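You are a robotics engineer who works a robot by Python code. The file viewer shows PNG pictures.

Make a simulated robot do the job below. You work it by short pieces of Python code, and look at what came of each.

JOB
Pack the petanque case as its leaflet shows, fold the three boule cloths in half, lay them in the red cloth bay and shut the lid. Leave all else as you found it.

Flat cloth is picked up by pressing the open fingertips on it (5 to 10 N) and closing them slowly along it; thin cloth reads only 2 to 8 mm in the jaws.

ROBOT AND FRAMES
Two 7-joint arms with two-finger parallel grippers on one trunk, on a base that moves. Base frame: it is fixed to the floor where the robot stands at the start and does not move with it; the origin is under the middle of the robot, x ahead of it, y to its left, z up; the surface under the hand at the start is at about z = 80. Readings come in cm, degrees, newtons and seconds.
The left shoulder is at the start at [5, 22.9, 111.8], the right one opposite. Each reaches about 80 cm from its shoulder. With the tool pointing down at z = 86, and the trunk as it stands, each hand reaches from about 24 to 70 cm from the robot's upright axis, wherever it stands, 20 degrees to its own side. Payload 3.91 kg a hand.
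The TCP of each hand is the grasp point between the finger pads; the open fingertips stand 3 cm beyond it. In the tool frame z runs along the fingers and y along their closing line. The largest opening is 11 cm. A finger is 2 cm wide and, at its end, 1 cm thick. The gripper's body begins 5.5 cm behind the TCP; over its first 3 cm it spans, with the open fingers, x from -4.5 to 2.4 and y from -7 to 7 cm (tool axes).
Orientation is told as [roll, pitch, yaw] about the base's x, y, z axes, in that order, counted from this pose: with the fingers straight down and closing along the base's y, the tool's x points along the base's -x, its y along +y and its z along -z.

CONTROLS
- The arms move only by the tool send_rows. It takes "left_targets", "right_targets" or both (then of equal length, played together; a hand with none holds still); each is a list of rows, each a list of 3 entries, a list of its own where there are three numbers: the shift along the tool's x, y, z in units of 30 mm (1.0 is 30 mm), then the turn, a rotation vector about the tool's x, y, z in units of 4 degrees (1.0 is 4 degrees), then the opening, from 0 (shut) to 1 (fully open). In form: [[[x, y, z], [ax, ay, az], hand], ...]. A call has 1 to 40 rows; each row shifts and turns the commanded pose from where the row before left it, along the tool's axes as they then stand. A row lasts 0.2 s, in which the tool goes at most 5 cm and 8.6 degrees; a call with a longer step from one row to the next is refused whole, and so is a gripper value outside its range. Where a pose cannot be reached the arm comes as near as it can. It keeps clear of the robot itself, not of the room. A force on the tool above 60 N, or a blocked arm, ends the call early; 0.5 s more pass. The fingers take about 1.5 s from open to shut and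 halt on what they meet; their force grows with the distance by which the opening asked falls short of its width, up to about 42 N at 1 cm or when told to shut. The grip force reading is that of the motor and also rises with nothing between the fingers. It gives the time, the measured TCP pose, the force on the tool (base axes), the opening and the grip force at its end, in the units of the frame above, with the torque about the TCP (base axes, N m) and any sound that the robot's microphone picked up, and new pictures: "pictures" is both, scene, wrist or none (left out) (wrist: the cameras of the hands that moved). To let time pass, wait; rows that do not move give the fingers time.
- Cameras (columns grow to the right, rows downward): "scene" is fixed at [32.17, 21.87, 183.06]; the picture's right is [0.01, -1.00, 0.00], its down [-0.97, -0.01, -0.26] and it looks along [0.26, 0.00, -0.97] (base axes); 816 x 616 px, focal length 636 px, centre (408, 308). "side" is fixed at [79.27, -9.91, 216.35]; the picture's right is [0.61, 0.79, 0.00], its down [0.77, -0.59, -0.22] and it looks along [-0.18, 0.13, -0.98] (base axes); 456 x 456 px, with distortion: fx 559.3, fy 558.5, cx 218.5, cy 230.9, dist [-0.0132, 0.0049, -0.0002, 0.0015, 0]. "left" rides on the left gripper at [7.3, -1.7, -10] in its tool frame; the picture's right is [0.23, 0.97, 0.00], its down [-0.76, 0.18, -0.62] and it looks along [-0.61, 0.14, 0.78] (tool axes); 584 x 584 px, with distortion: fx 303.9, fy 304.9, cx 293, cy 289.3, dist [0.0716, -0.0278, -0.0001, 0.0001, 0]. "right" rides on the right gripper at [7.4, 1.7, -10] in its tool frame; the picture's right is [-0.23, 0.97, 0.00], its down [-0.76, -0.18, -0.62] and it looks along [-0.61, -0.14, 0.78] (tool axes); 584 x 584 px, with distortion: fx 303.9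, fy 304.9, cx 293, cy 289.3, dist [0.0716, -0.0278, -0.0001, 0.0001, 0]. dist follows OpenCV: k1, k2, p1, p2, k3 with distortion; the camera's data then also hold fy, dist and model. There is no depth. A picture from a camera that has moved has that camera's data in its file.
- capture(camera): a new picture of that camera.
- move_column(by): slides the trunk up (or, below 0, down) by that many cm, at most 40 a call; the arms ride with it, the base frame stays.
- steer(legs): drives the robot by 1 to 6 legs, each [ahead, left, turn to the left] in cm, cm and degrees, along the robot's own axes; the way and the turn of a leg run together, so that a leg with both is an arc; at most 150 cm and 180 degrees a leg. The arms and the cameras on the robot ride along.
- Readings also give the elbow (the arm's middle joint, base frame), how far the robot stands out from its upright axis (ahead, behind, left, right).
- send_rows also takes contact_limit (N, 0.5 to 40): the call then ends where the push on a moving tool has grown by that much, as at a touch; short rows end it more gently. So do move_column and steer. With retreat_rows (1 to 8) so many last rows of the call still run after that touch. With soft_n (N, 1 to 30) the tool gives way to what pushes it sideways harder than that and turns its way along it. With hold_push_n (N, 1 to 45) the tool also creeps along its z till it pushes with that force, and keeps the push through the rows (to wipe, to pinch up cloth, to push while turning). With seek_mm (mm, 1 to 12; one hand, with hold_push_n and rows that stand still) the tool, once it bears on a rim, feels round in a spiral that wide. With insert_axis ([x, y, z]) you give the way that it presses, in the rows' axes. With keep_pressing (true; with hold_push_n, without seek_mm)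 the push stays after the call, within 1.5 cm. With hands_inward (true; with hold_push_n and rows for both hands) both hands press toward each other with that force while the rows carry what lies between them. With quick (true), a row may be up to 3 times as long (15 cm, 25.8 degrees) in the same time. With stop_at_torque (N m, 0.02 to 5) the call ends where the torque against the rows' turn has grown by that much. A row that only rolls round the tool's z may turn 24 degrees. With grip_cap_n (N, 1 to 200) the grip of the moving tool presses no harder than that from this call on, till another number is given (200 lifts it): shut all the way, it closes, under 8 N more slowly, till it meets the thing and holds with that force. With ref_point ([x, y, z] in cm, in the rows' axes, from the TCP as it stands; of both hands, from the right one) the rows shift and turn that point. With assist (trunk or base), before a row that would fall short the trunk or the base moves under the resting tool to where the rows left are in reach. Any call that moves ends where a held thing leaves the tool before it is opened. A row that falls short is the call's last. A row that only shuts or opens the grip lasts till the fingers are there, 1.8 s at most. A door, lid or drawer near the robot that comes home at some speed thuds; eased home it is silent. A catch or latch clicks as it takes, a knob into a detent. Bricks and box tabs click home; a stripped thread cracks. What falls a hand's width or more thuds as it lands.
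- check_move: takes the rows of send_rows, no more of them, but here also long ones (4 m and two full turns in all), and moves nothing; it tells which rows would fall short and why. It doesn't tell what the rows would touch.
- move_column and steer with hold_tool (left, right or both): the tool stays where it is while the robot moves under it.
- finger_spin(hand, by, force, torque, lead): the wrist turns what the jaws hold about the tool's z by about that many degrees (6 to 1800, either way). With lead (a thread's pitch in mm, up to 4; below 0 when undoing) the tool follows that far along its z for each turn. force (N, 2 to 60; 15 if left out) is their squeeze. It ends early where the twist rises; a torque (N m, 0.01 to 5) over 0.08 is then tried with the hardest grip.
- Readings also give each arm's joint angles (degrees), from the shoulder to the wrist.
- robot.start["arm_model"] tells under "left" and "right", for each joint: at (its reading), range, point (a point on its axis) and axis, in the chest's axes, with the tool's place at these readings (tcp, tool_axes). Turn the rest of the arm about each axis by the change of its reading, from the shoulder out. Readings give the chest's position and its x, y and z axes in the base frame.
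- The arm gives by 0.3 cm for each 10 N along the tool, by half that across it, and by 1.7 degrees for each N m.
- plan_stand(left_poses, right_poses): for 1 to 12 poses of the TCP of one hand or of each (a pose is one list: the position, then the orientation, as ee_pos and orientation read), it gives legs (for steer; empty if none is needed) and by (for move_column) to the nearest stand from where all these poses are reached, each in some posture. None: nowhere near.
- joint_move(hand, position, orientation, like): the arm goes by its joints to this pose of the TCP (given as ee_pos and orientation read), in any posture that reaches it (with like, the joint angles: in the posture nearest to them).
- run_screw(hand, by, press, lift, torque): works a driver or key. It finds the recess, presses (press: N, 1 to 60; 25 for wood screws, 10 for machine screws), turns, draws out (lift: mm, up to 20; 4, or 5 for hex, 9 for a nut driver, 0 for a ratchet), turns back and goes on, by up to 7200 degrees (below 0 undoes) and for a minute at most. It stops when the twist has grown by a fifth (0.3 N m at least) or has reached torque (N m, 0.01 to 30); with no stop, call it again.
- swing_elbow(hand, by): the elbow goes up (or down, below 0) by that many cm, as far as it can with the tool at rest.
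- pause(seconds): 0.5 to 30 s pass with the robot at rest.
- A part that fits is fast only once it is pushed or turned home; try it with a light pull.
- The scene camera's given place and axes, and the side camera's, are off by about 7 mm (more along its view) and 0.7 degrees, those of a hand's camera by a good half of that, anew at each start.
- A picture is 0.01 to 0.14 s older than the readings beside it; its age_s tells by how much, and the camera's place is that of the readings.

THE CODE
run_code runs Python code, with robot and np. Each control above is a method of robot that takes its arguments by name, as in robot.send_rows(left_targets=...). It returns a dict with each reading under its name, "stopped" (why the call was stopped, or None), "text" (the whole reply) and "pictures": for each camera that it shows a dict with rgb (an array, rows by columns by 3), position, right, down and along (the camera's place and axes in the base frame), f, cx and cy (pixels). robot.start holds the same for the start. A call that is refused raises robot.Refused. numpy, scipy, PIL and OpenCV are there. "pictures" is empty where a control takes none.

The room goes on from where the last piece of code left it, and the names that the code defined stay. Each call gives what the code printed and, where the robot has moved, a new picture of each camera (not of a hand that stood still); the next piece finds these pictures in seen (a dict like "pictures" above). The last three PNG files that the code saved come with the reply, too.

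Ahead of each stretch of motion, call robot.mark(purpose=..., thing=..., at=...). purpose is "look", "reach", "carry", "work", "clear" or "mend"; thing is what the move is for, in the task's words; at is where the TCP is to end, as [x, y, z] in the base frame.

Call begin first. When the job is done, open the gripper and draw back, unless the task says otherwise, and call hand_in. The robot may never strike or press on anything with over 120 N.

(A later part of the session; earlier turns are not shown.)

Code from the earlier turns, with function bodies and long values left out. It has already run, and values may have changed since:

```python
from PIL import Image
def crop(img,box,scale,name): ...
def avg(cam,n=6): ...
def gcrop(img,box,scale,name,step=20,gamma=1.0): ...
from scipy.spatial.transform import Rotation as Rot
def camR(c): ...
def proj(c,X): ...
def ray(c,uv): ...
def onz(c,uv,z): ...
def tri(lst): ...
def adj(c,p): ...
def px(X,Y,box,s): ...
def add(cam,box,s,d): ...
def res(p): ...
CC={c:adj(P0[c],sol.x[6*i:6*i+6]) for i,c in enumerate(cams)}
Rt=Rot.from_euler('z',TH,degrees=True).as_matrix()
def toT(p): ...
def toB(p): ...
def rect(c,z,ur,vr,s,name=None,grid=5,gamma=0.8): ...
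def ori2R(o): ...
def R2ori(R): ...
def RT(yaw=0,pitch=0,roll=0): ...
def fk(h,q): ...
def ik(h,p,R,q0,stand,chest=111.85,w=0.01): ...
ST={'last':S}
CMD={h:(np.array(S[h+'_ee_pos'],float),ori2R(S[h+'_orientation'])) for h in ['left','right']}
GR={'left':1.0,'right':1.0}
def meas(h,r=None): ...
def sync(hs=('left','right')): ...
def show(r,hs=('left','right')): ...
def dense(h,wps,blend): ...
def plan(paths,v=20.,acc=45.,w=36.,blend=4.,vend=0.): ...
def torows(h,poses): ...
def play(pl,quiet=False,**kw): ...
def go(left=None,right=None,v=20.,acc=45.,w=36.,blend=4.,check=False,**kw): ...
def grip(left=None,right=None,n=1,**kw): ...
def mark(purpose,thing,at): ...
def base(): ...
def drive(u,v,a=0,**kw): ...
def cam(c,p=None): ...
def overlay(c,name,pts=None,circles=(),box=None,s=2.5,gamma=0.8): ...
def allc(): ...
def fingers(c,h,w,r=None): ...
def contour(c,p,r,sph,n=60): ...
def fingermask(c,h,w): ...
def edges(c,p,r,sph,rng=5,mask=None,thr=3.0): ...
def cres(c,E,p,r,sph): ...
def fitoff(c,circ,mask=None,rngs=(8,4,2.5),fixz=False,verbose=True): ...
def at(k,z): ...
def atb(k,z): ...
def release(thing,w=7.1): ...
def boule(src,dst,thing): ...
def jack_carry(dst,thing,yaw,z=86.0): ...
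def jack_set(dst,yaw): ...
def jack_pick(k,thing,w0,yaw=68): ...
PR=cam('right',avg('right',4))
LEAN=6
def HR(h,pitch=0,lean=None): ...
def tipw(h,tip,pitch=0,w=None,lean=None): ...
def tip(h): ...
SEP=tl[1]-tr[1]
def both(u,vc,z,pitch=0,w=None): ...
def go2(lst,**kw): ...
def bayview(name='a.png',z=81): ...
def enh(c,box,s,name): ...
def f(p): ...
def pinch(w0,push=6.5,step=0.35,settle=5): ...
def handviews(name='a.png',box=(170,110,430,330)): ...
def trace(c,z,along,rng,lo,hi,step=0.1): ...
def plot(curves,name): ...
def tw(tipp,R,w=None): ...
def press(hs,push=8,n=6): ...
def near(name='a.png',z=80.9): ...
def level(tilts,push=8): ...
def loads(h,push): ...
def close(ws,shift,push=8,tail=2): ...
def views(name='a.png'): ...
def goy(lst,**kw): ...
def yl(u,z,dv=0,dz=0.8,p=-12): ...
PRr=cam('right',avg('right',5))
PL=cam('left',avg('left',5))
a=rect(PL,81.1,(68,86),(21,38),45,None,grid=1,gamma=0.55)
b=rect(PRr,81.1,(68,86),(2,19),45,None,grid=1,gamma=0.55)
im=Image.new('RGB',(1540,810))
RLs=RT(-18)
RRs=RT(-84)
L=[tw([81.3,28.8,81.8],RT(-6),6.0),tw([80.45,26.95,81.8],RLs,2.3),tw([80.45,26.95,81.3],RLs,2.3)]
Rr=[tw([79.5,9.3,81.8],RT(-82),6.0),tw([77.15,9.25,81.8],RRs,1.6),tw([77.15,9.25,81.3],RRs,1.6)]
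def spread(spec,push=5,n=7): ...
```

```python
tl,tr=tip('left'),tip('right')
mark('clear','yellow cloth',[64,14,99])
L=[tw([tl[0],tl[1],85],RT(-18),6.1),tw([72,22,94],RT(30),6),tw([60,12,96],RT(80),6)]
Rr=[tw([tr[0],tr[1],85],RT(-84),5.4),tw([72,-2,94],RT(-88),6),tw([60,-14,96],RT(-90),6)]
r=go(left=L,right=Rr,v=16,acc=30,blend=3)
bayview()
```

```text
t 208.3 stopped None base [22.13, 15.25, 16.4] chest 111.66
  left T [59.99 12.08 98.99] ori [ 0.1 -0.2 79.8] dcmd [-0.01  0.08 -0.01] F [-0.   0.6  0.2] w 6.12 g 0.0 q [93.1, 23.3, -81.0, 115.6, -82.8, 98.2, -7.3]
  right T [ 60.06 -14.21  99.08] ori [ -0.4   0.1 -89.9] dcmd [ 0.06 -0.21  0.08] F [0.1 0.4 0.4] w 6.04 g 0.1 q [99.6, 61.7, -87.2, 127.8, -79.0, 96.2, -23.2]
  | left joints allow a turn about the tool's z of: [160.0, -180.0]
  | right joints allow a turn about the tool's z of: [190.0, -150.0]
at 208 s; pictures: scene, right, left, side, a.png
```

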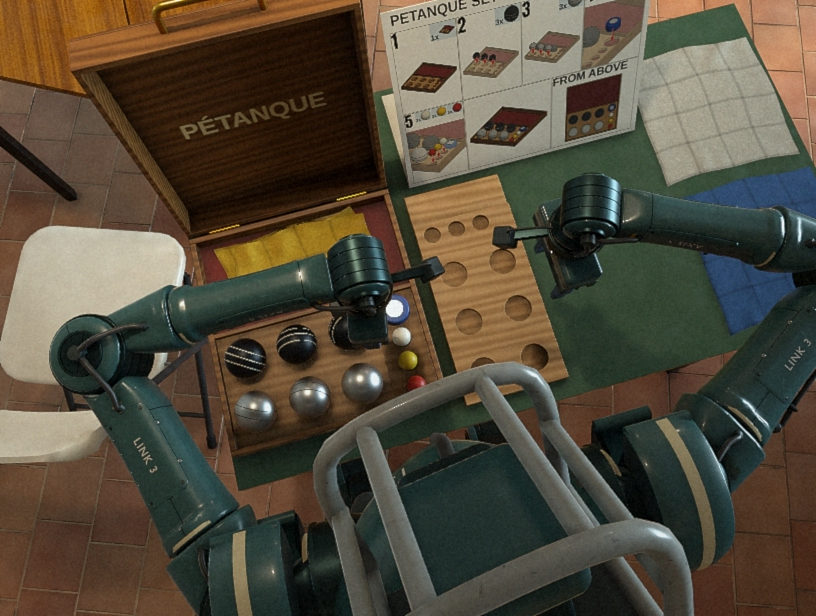

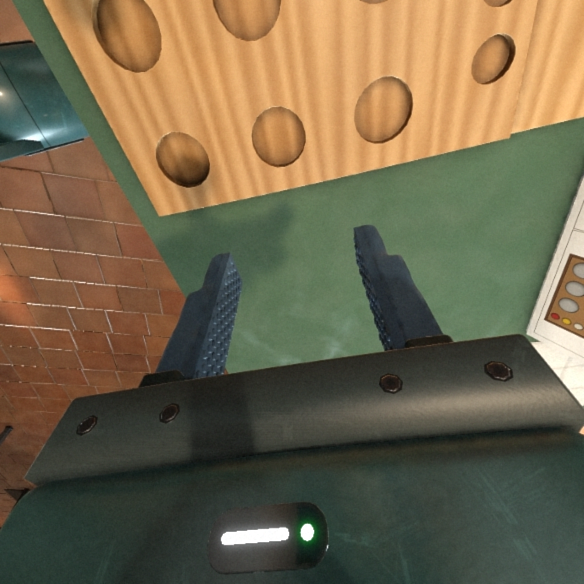

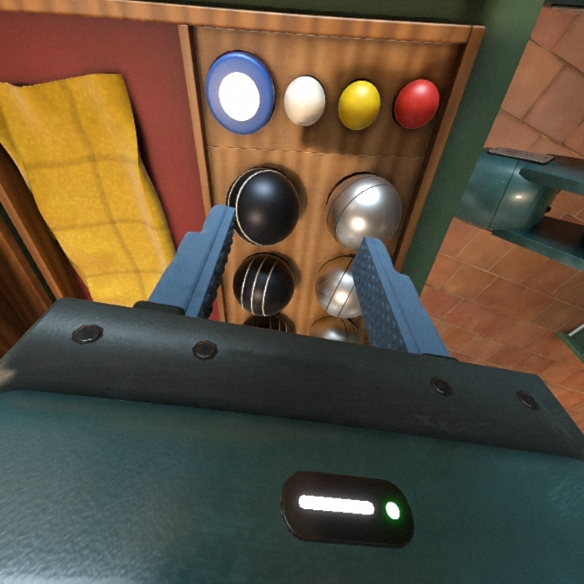

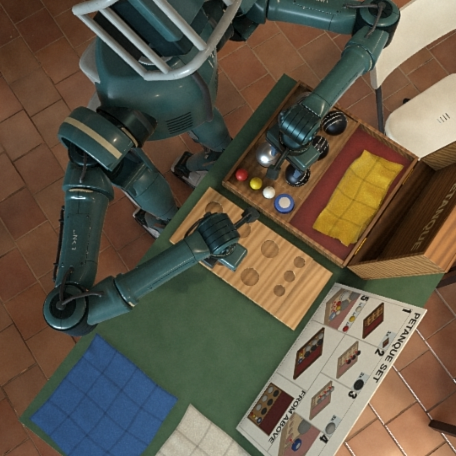

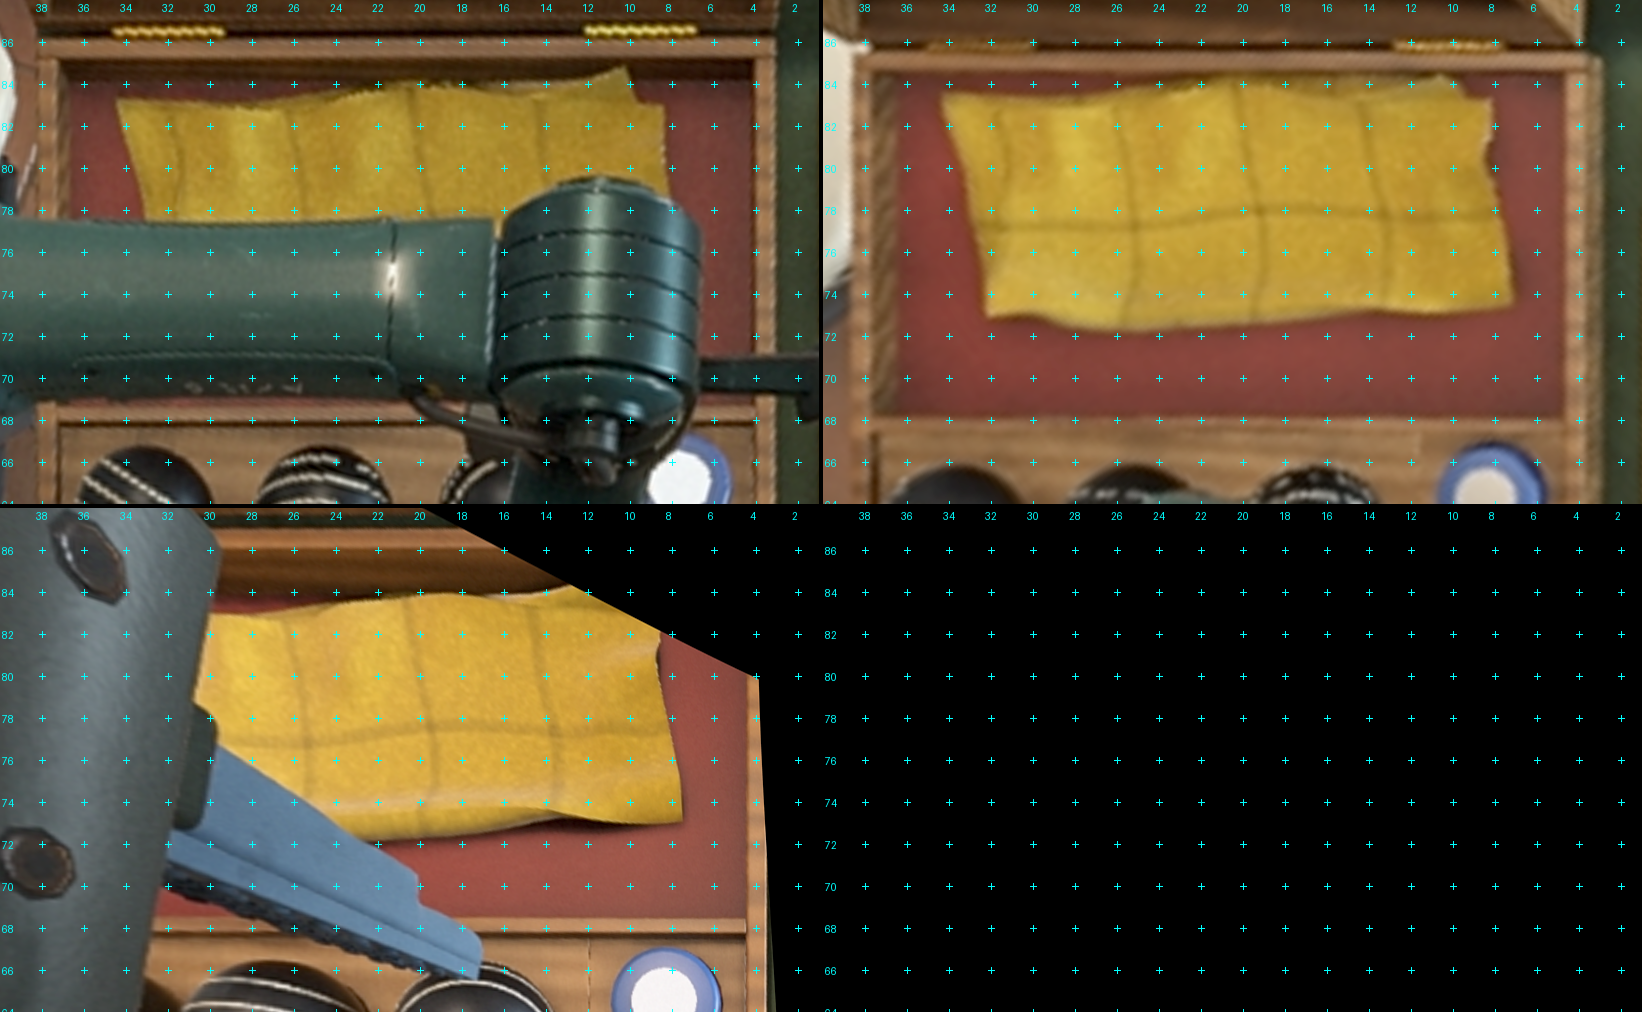

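```python
print('floor seen free to',toT(onz(CC['right'],[(20,375),(3,300),(3,100)],0)).round(0).tolist(),toT(onz(PR,[(3,150),(3,300),(60,380)],0)).round(0).tolist())
c=CC['side']
for uv in [(81,98),(60,105),(47,46)]:
    d=ray(c,uv)[0]; print('chest front',(c['position']+d*(0-c['position'][1])/d[1]).round(1))
mark('reach','blue cloth',[60,-40.3,99])
r=drive(25.5,-43.5,0)
PRr=cam('right',avg('right',2)); PL=cam('left',avg('left',2))
a=rect(PL,80,(42,76),(-62,-38),28,None,grid=2); b=rect(PRr,80,(42,76),(-76,-52),28,None,grid=2)
im=Image.new('RGB',(1354,952)); im.paste(a,(0,0)); im.paste(b,(682,0)); im.save('a.png')
```

```text
floor seen free to [[91.0, -235.0, 0.0], [52.0, -187.0, 0.0], [3.0, -106.0, 0.0]] [[60.0, -151.0, 0.0], [118.0, -204.0, 0.0], [180.0, -221.0, 0.0]]
chest front [ 16.5   0.  102.8]
chest front [-37.2   0.   10.1]
chest front [  9.1   0.  114.3]
t 213.1 stopped None base [36.48, -34.57, 16.3] chest 111.67
  left T [ 59.96 -39.52  98.98] ori [ 0.2 -0.2 79.6] dcmd [0. 0. 0.] F [0.7 0.1 0.3] w 6.12 g 0.1 q [93.1, 23.2, -81.0, 115.5, -82.8, 98.2, -7.4]
  right T [ 60.02 -65.74  99.03] ori [ -0.6   0.2 -90.2] dcmd [0. 0. 0.] F [-0.   0.2  0. ] w 6.04 g 0.2 q [99.5, 61.7, -87.2, 127.6, -78.9, 96.2, -23.1]
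stand [ 25.24 -43.46  -0.1 ]
at 213 s; pictures: scene, right, left, side, a.png
```

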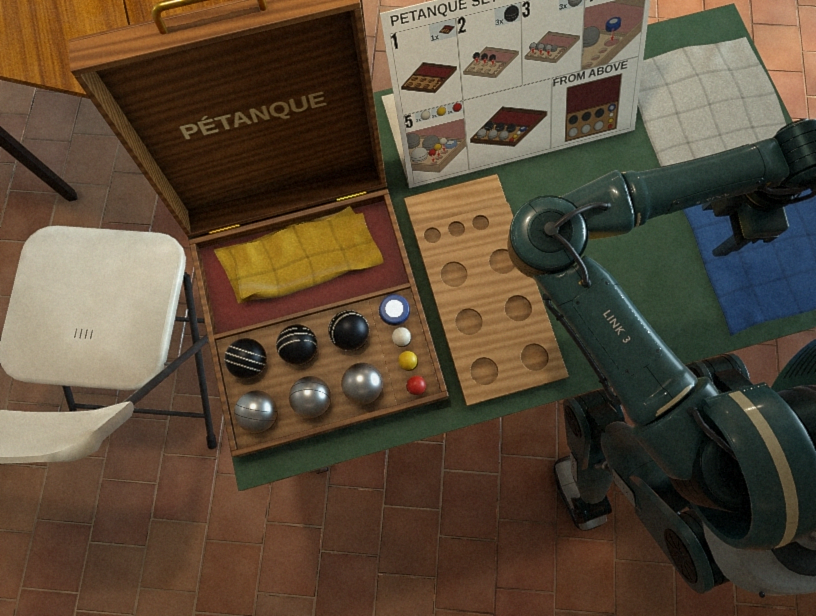

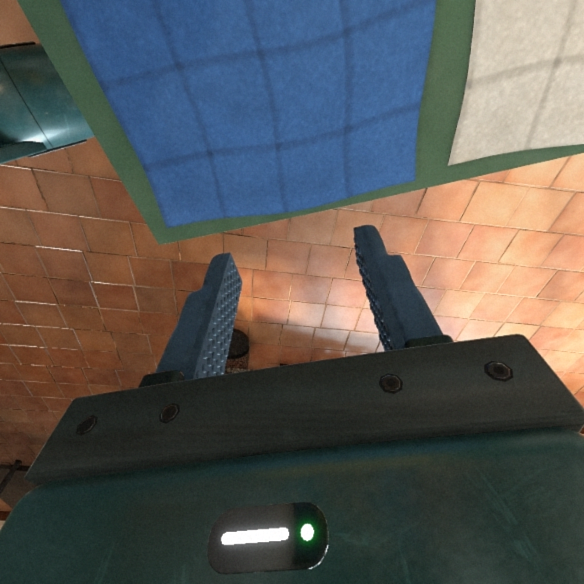

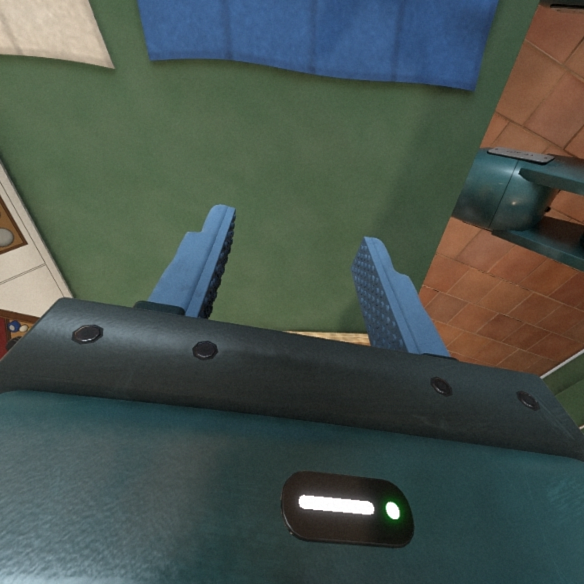

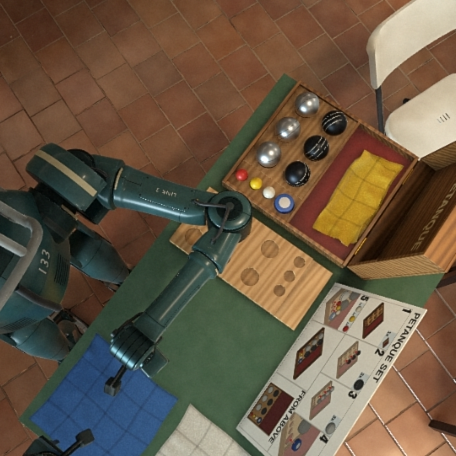

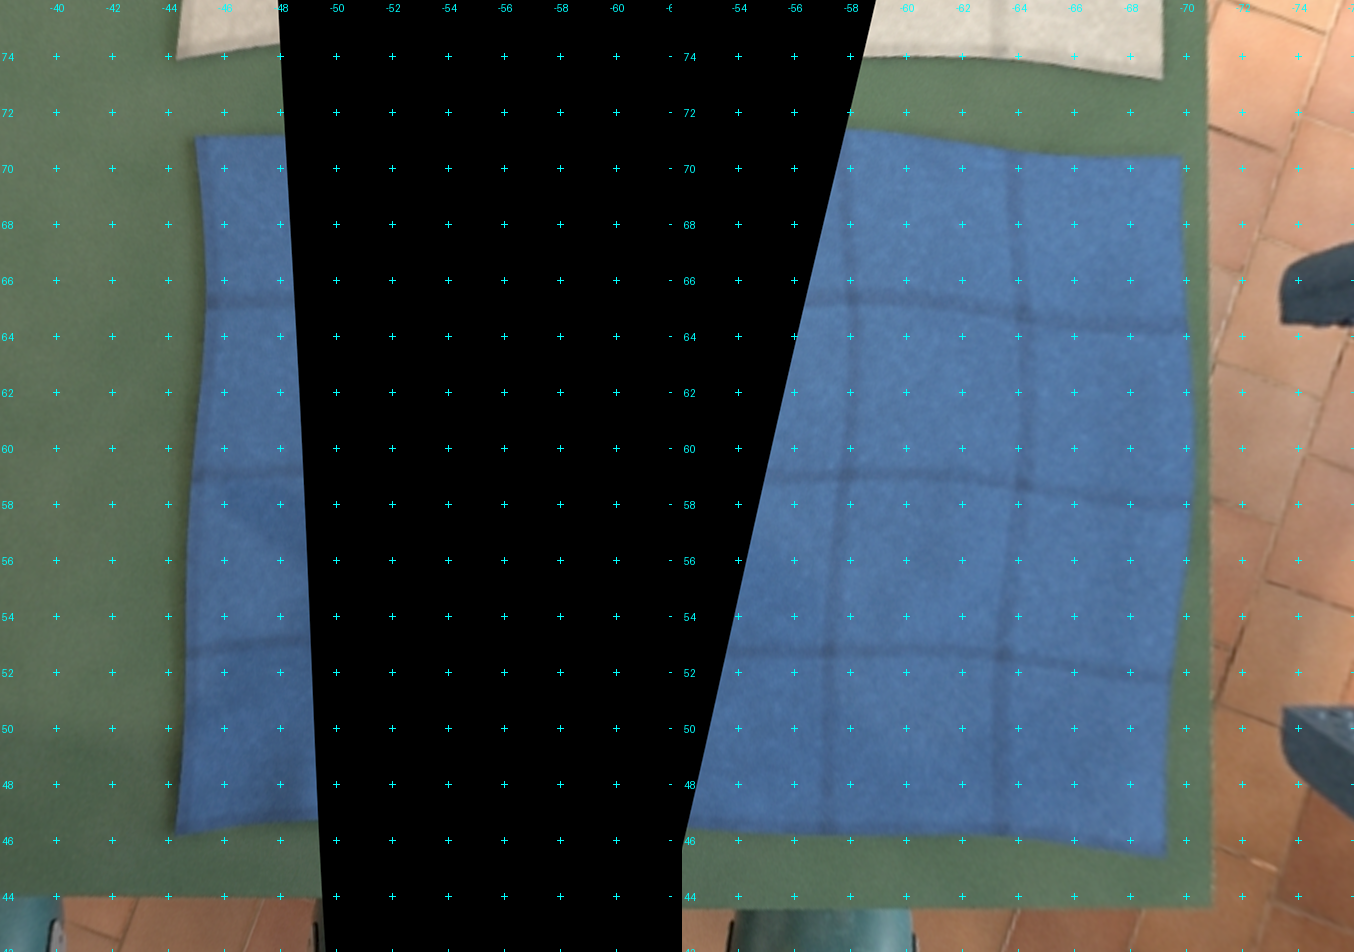

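```python
import inspect
Ps=cam('scene',avg('scene',3)); PL=cam('left',avg('left',2)); PRr=cam('right',avg('right',2))
Image.fromarray(Ps['rgb'].astype(np.uint8)).save('s.png')
a=rect(PL,80.2,(42,102),(-75,-38),14,None,grid=5); b=rect(PRr,80.2,(42,102),(-75,-38),14,None,grid=5); c=rect(Ps,80.2,(42,102),(-75,-38),14,None,grid=5)
im=Image.new('RGB',(3*a.width+10,a.height)); 
for i,x in enumerate((a,b,c)): im.paste(x,(i*(a.width+5),0))
im.save('a.png')
print(base(),SEP,LEAN)
```

```text
[ 25.23522963 -43.46330045  -0.1       ] 18.57474884766119 6
at 213 s; pictures: s.png, a.png
```

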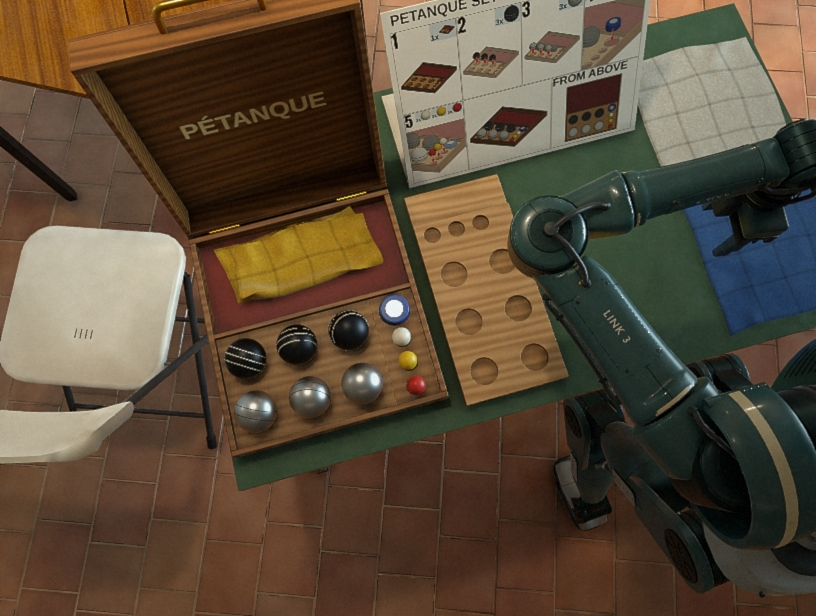

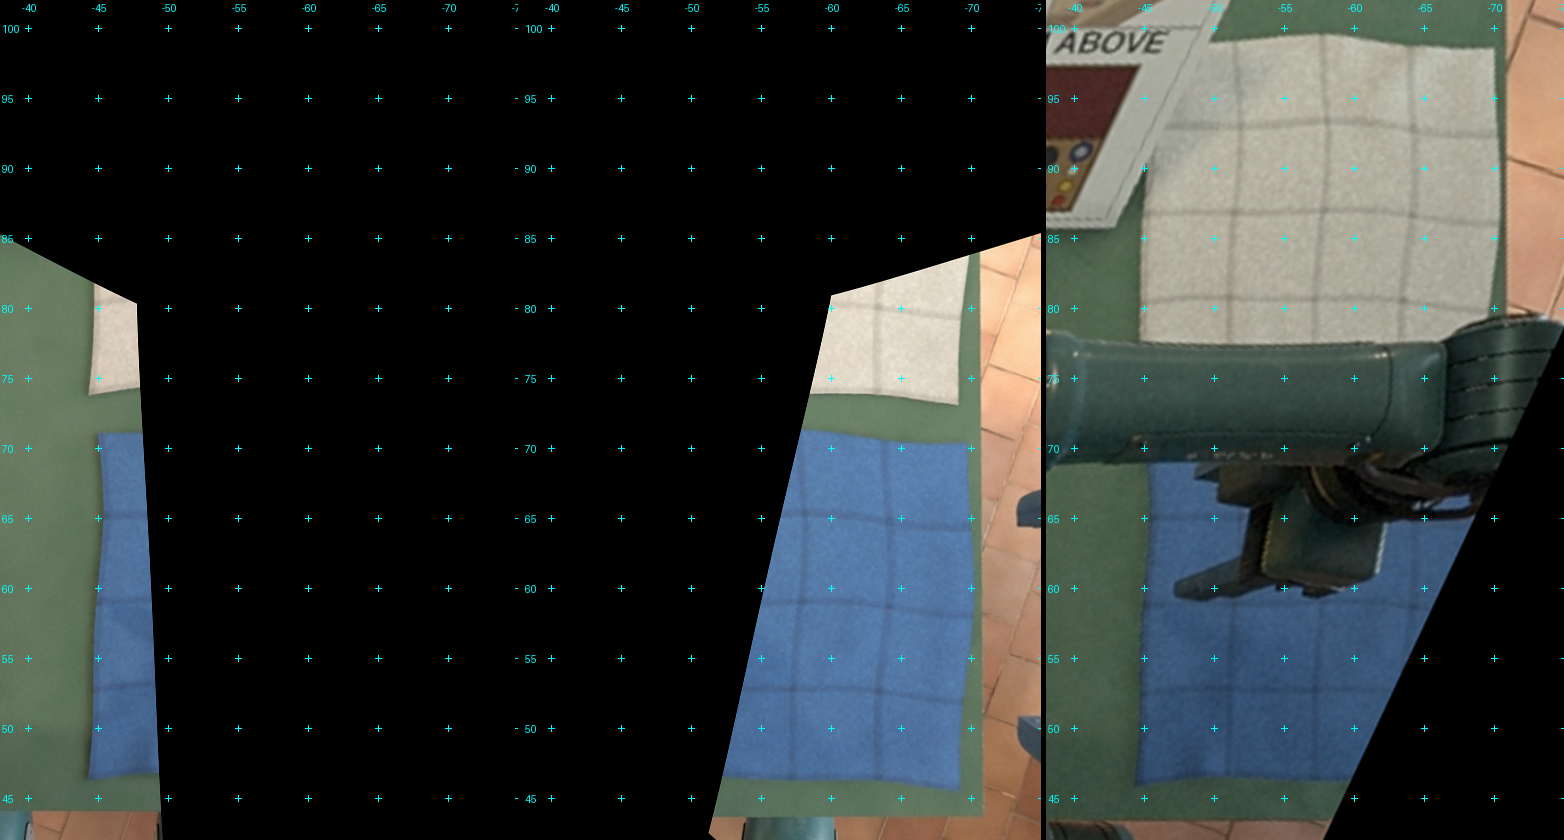

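```python
TLb=np.array([58.95,-47.2,81.3]); TRb=np.array([58.15,-67.8,81.3])
RLb=RT(87.8); RRb=RT(-92.2)
Lp=[tw(TLb+[0,0,4],RLb,6.2),tw(TLb,RLb,6.2)]; Rp=[tw(TRb+[0,0,4],RRb,6.2),tw(TRb,RRb,6.2)]
go(left=Lp,right=Rp,check=True)
print(ST['last']['text'])
```

```text
7 rows: every row is in reach
time_s: 213.1
left_ee_pos: [68.68, -20.98, 98.98]
left_orientation: [0.2, -0.2, 96.0]
left_ft_force: [0.6, 0.3, 0.3]
left_torque: [-0.04, 0.09, -0.01]
left_gripper_width: 6.12
left_grasp_force: 0.1
left_joint angles: [93.1, 23.2, -81.0, 115.5, -82.8, 98.2, -7.4]
left_elbow: [59.89, 7.51, 113.61]
right_ee_pos: [76.14, -46.12, 99.03]
right_orientation: [-0.6, 0.2, -73.8]
right_ft_force: [-0.1, 0.2, 0.0]
right_torque: [-0.06, -0.01, 0.0]
right_gripper_width: 6.04
right_grasp_force: 0.2
right_joint angles: [99.5, 61.7, -87.2, 127.6, -78.9, 96.2, -23.1]
right_elbow: [70.78, -75.4, 114.5]
trunk travel left (down, up): [-33.7, 16.6]
robot x, y, heading: [36.48, -34.57, 16.3]
stands out: [41.0, 30.0, 39.0, 55.0]
chest position: [36.51, -34.23, 111.67]
chest axes: [[0.9592, 0.2826, 0.0], [-0.2826, 0.9592, 0.0009], [0.0002, -0.0009, 1.0]]
at 213 s; pictures: scene, side
```

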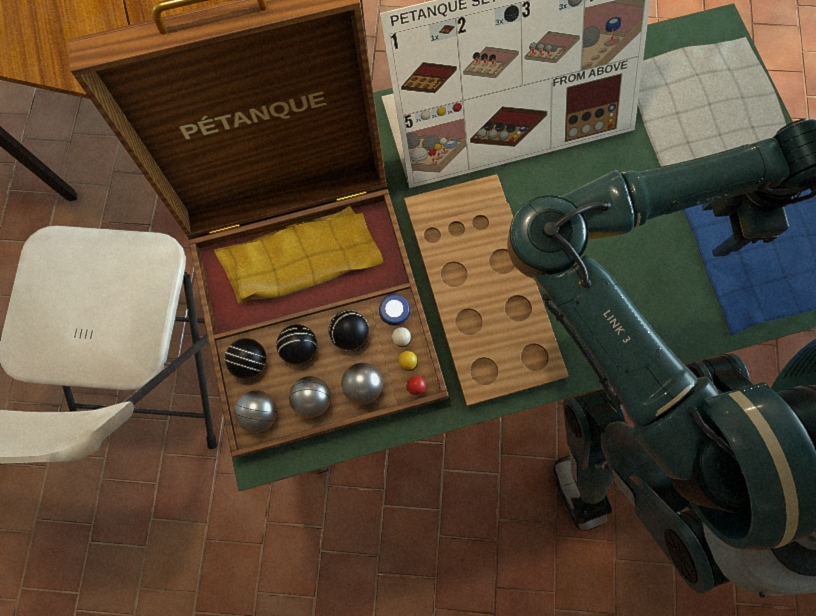

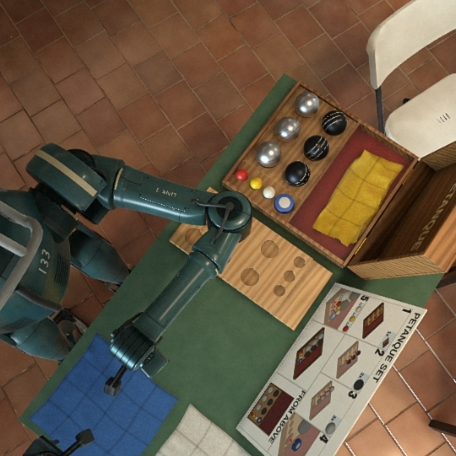

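```python
mark('reach','blue boule cloth',TLb+[0,0,2])
r=go(left=Lp,right=Rp,v=18)
print(tip('left'),tip('right'))
PL=cam('left',avg('left',2)); PRr=cam('right',avg('right',2))
a=rect(PL,80.2,(44,74),(-56,-40),30,None,grid=1); b=rect(PRr,80.2,(44,74),(-74,-58),30,None,grid=1)
im=Image.new('RGB',(2*a.width+5,a.height)); im.paste(a,(0,0)); im.paste(b,(a.width+5,0)); im.save('a.png')
```

```text
t 214.9 stopped None base [36.47, -34.53, 16.3] chest 111.7
  left T [ 58.96 -47.1   84.28] ori [-0.1  0.2 87.7] dcmd [ 0.01  0.1  -0.02] F [0.5 0.5 0. ] w 6.12 g 0.0 q [79.5, 9.2, -95.6, 105.4, -102.0, 85.6, 4.9]
  right T [ 58.15 -67.73  84.27] ori [  0.2  -0.2 -92.2] dcmd [ 0.    0.07 -0.03] F [0.1 0.1 0.2] w 6.04 g 0.0 q [82.4, 66.8, -100.4, 130.8, -104.0, 79.0, -22.1]
  | left joints allow a turn about the tool's z of: [170.0, -180.0]
  | right joints allow a turn about the tool's z of: [190.0, -150.0]
[ 58.96446059 -47.11386864  81.28002285] [ 58.16177093 -67.7453513   81.27003655]
at 215 s; pictures: scene, right, left, side, a.png
```

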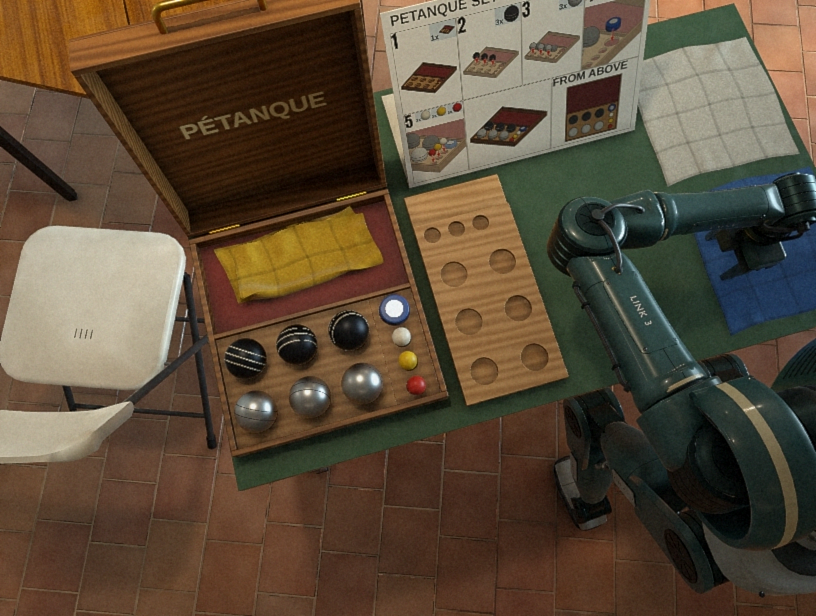

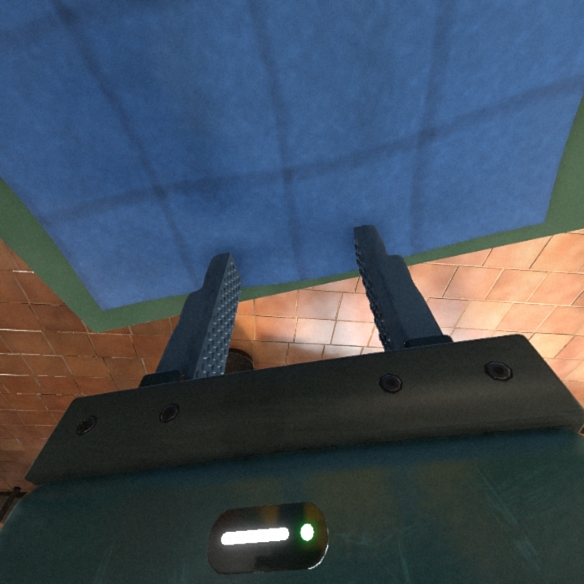

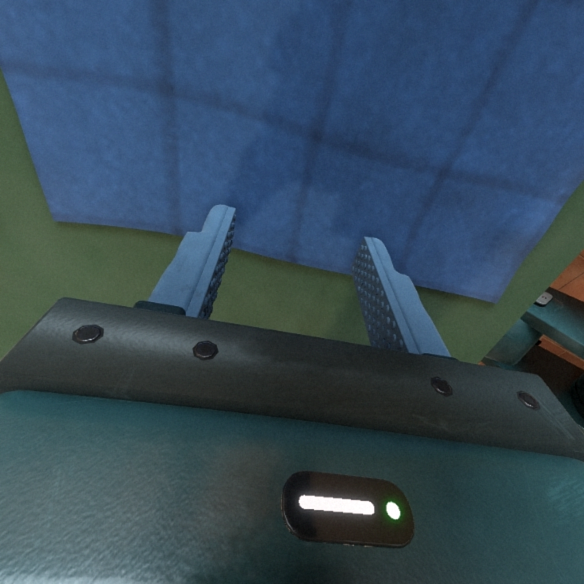

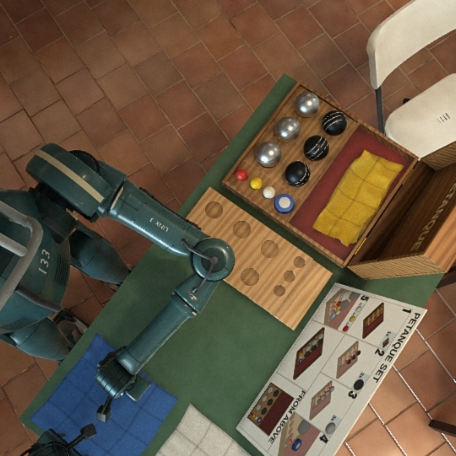

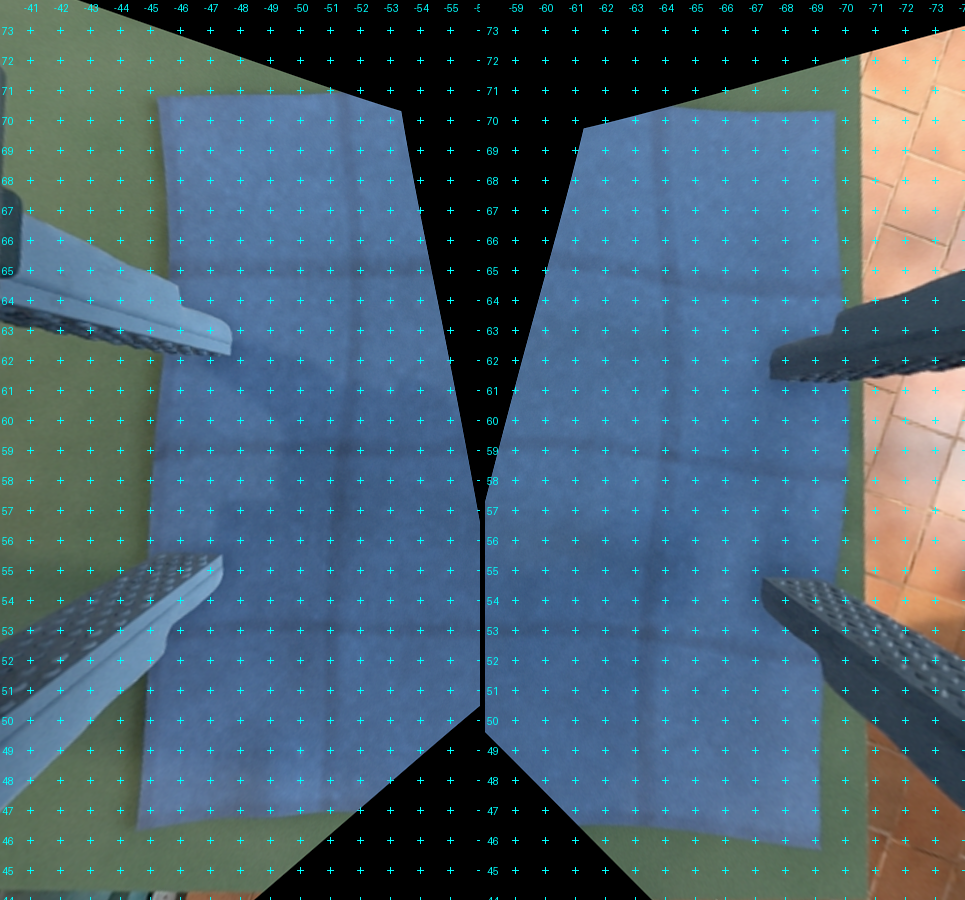

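```python
mark('work','blue boule cloth',[58.95,-47.2,83.2])
F0={h:(np.array(ST['last'][h+'_ft_force']),np.array(ST['last'][h+'_torque'])) for h in ('left','right')}
print(F0)
r=press(['left','right'],7,6); print(r['time_s'],r['stopped'])
handviews()
```

```text
{'left': (array([0.3, 0.6, 0. ]), array([-0.07,  0.04,  0.  ])), 'right': (array([0.1, 0.1, 0.2]), array([-0.04,  0.02,  0.01]))}
left tip [ 58.99 -47.1   80.16] F tool [-2.1 -0.6 -9.9] T tool [-0.2  -0.06  0.03] load centre along y, x: 2.2 0.0
right tip [ 58.19 -67.7   80.16] F tool [-1.1  0.2 -7.8] T tool [ 0.28 -0.16 -0.07] load centre along y, x: -3.6 -1.6
216.4 None
at 216 s; pictures: scene, right, left, side, a.png
```

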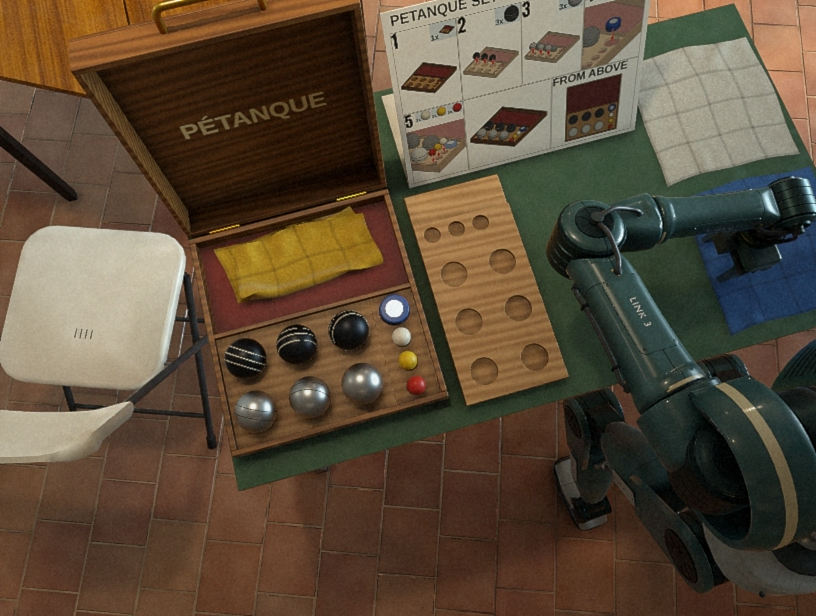

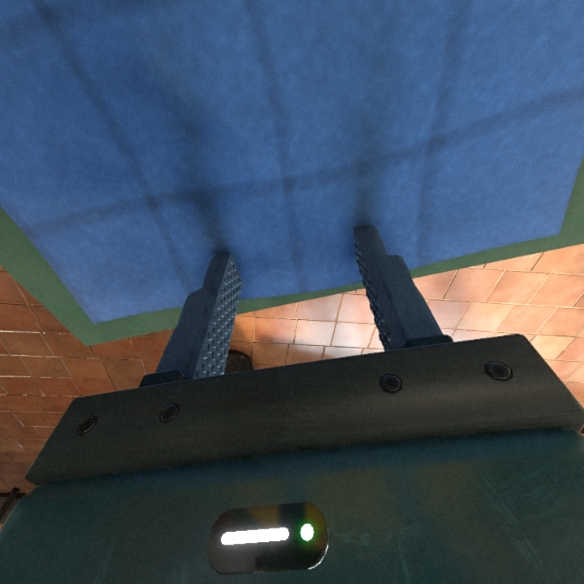

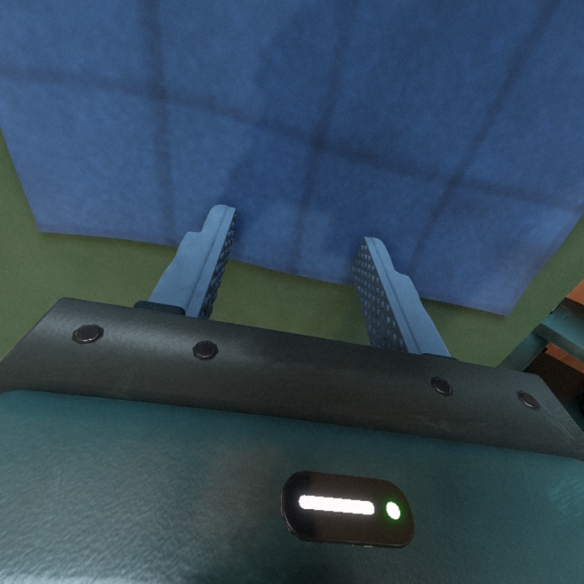

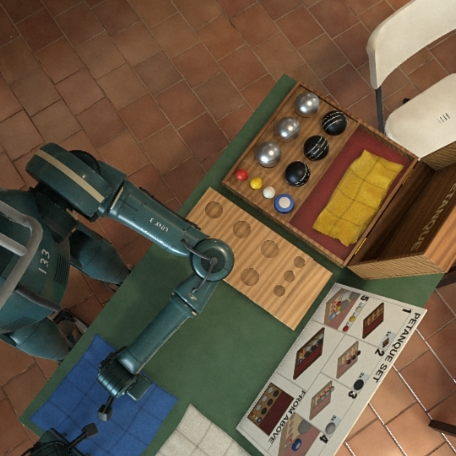

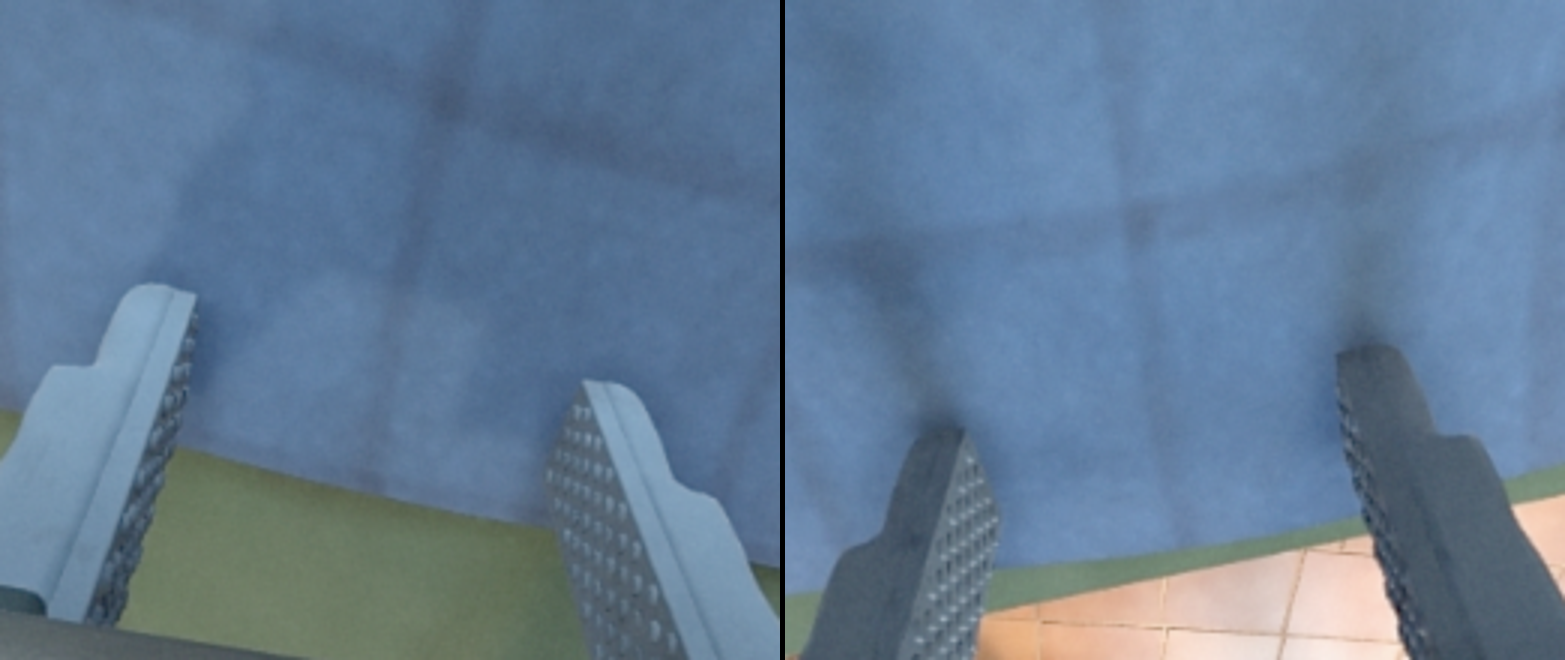

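```python
def bal():
    r=ST['last']; out={}
    for h in ('left','right'):
        p,R=meas(h); F=(np.array(r[h+'_ft_force'])-F0[h][0])@R; T=(np.array(r[h+'_torque'])-F0[h][1])@R
        out[h]=(T[0]*100+3*F[1])/F[2]; print(h,'F',F.round(1),'T',T.round(2),'centre %.1f'%out[h],'ori',R2ori(Rt.T@R).round(1))
    return out
r=level({'left':-0.35,'right':0.8},7); bal()
```

```text
left tip [ 59.   -47.09  80.17] w 6.12 g 0.1 F tool [-1.5  0.4 -7.2] T tool [ 0.12 -0.01  0.  ] load centre y -1.8 t 217.6
right tip [ 58.2  -67.69  80.15] w 6.04 g 0.2 F tool [-1.3 -1.  -7.7] T tool [-0.12 -0.17  0.01] load centre y 2.0 t 217.6
left F [-1.   0.8 -7.2] T [ 0.17 -0.07  0.  ] centre -2.7 ori [ 0.2  0.1 87.7]
right F [-1.3 -1.1 -7.5] T [-0.15 -0.13  0.02] centre 2.5 ori [ -0.5  -0.4 -92. ]
at 218 s; pictures: scene, side
```

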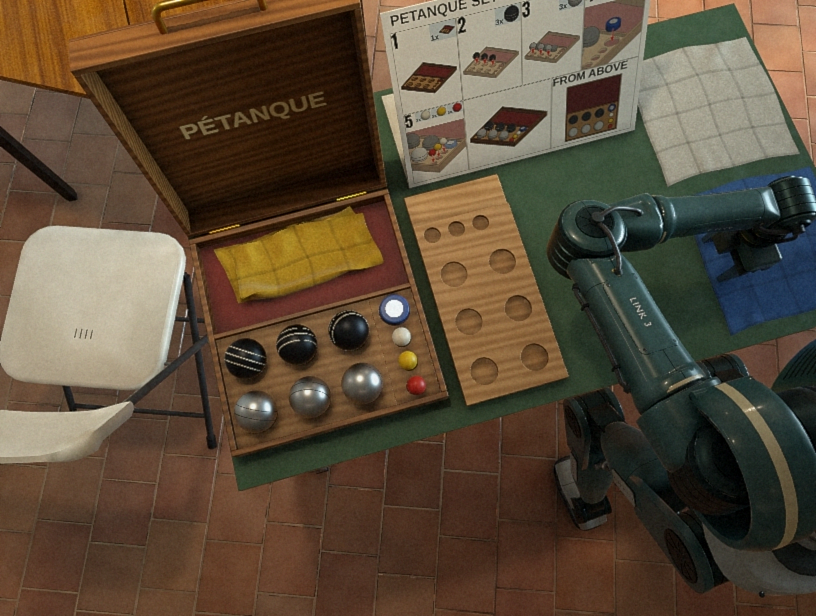

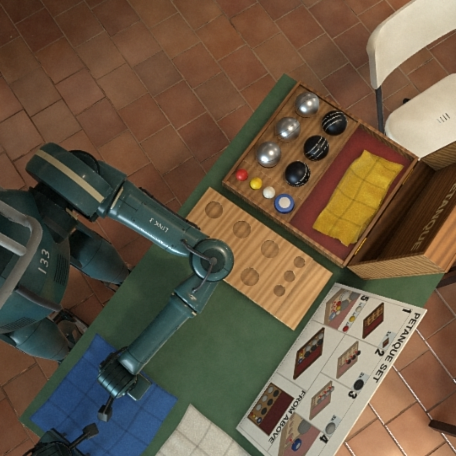

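```python
def close2(ws,tilt={},shift={},push=7,dx=0.03,tail=2,hs=('left','right')):
    rows={}
    for h in hs:
        w=GR[h]*11; rr=[]; a=tilt.get(h,0); k=shift.get(h,0)
        for i,x in enumerate(ws):
            da=a if i==0 else 0
            dy=k*(w-x)+3*np.radians(da)
            rr.append([[dx/3,dy/3,0],[da/4,0,0],float(x/11)])
            R=CMD[h][1]; CMD[h]=(CMD[h][0]+dy*R[:,1]+dx*R[:,0],R@Rot.from_euler('x',da,degrees=True).as_matrix()); w=x
        rows[h+'_targets']=rr+[[[0,0,0],[0,0,0],float(w/11)]]*tail; GR[h]=w/11
    r=robot.send_rows(**rows,hold_push_n=push); ST['last']=r
    if r['stopped']: print(r['stopped'])
    for h in hs: loads(h,push)
    return r
r=close2([6.2,6.2,5.75,5.3,4.85,4.4,3.95,3.5],tilt={'left':0.2,'right':-0.27}); bal()
handviews()
```

```text
left tip [ 58.89 -47.27  80.15] w 3.53 g 1.4 F tool [-2.1  1.  -7.3] T tool [-0.08 -0.02  0.05] load centre y 0.6 t 221.2
right tip [ 58.17 -67.49  80.15] w 3.55 g 1.5 F tool [-0.7  0.3 -7.3] T tool [ 0.05 -0.11 -0.02] load centre y -0.8 t 221.2
left F [-1.6  1.4 -7.3] T [-0.02 -0.08  0.05] centre -0.3 ori [ 0.  -0.2 87.9]
right F [-0.8  0.2 -7.1] T [ 0.02 -0.08 -0.01] centre -0.4 ori [ -0.2   0.  -92. ]
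at 221 s; pictures: scene, right, left, side, a.png
```

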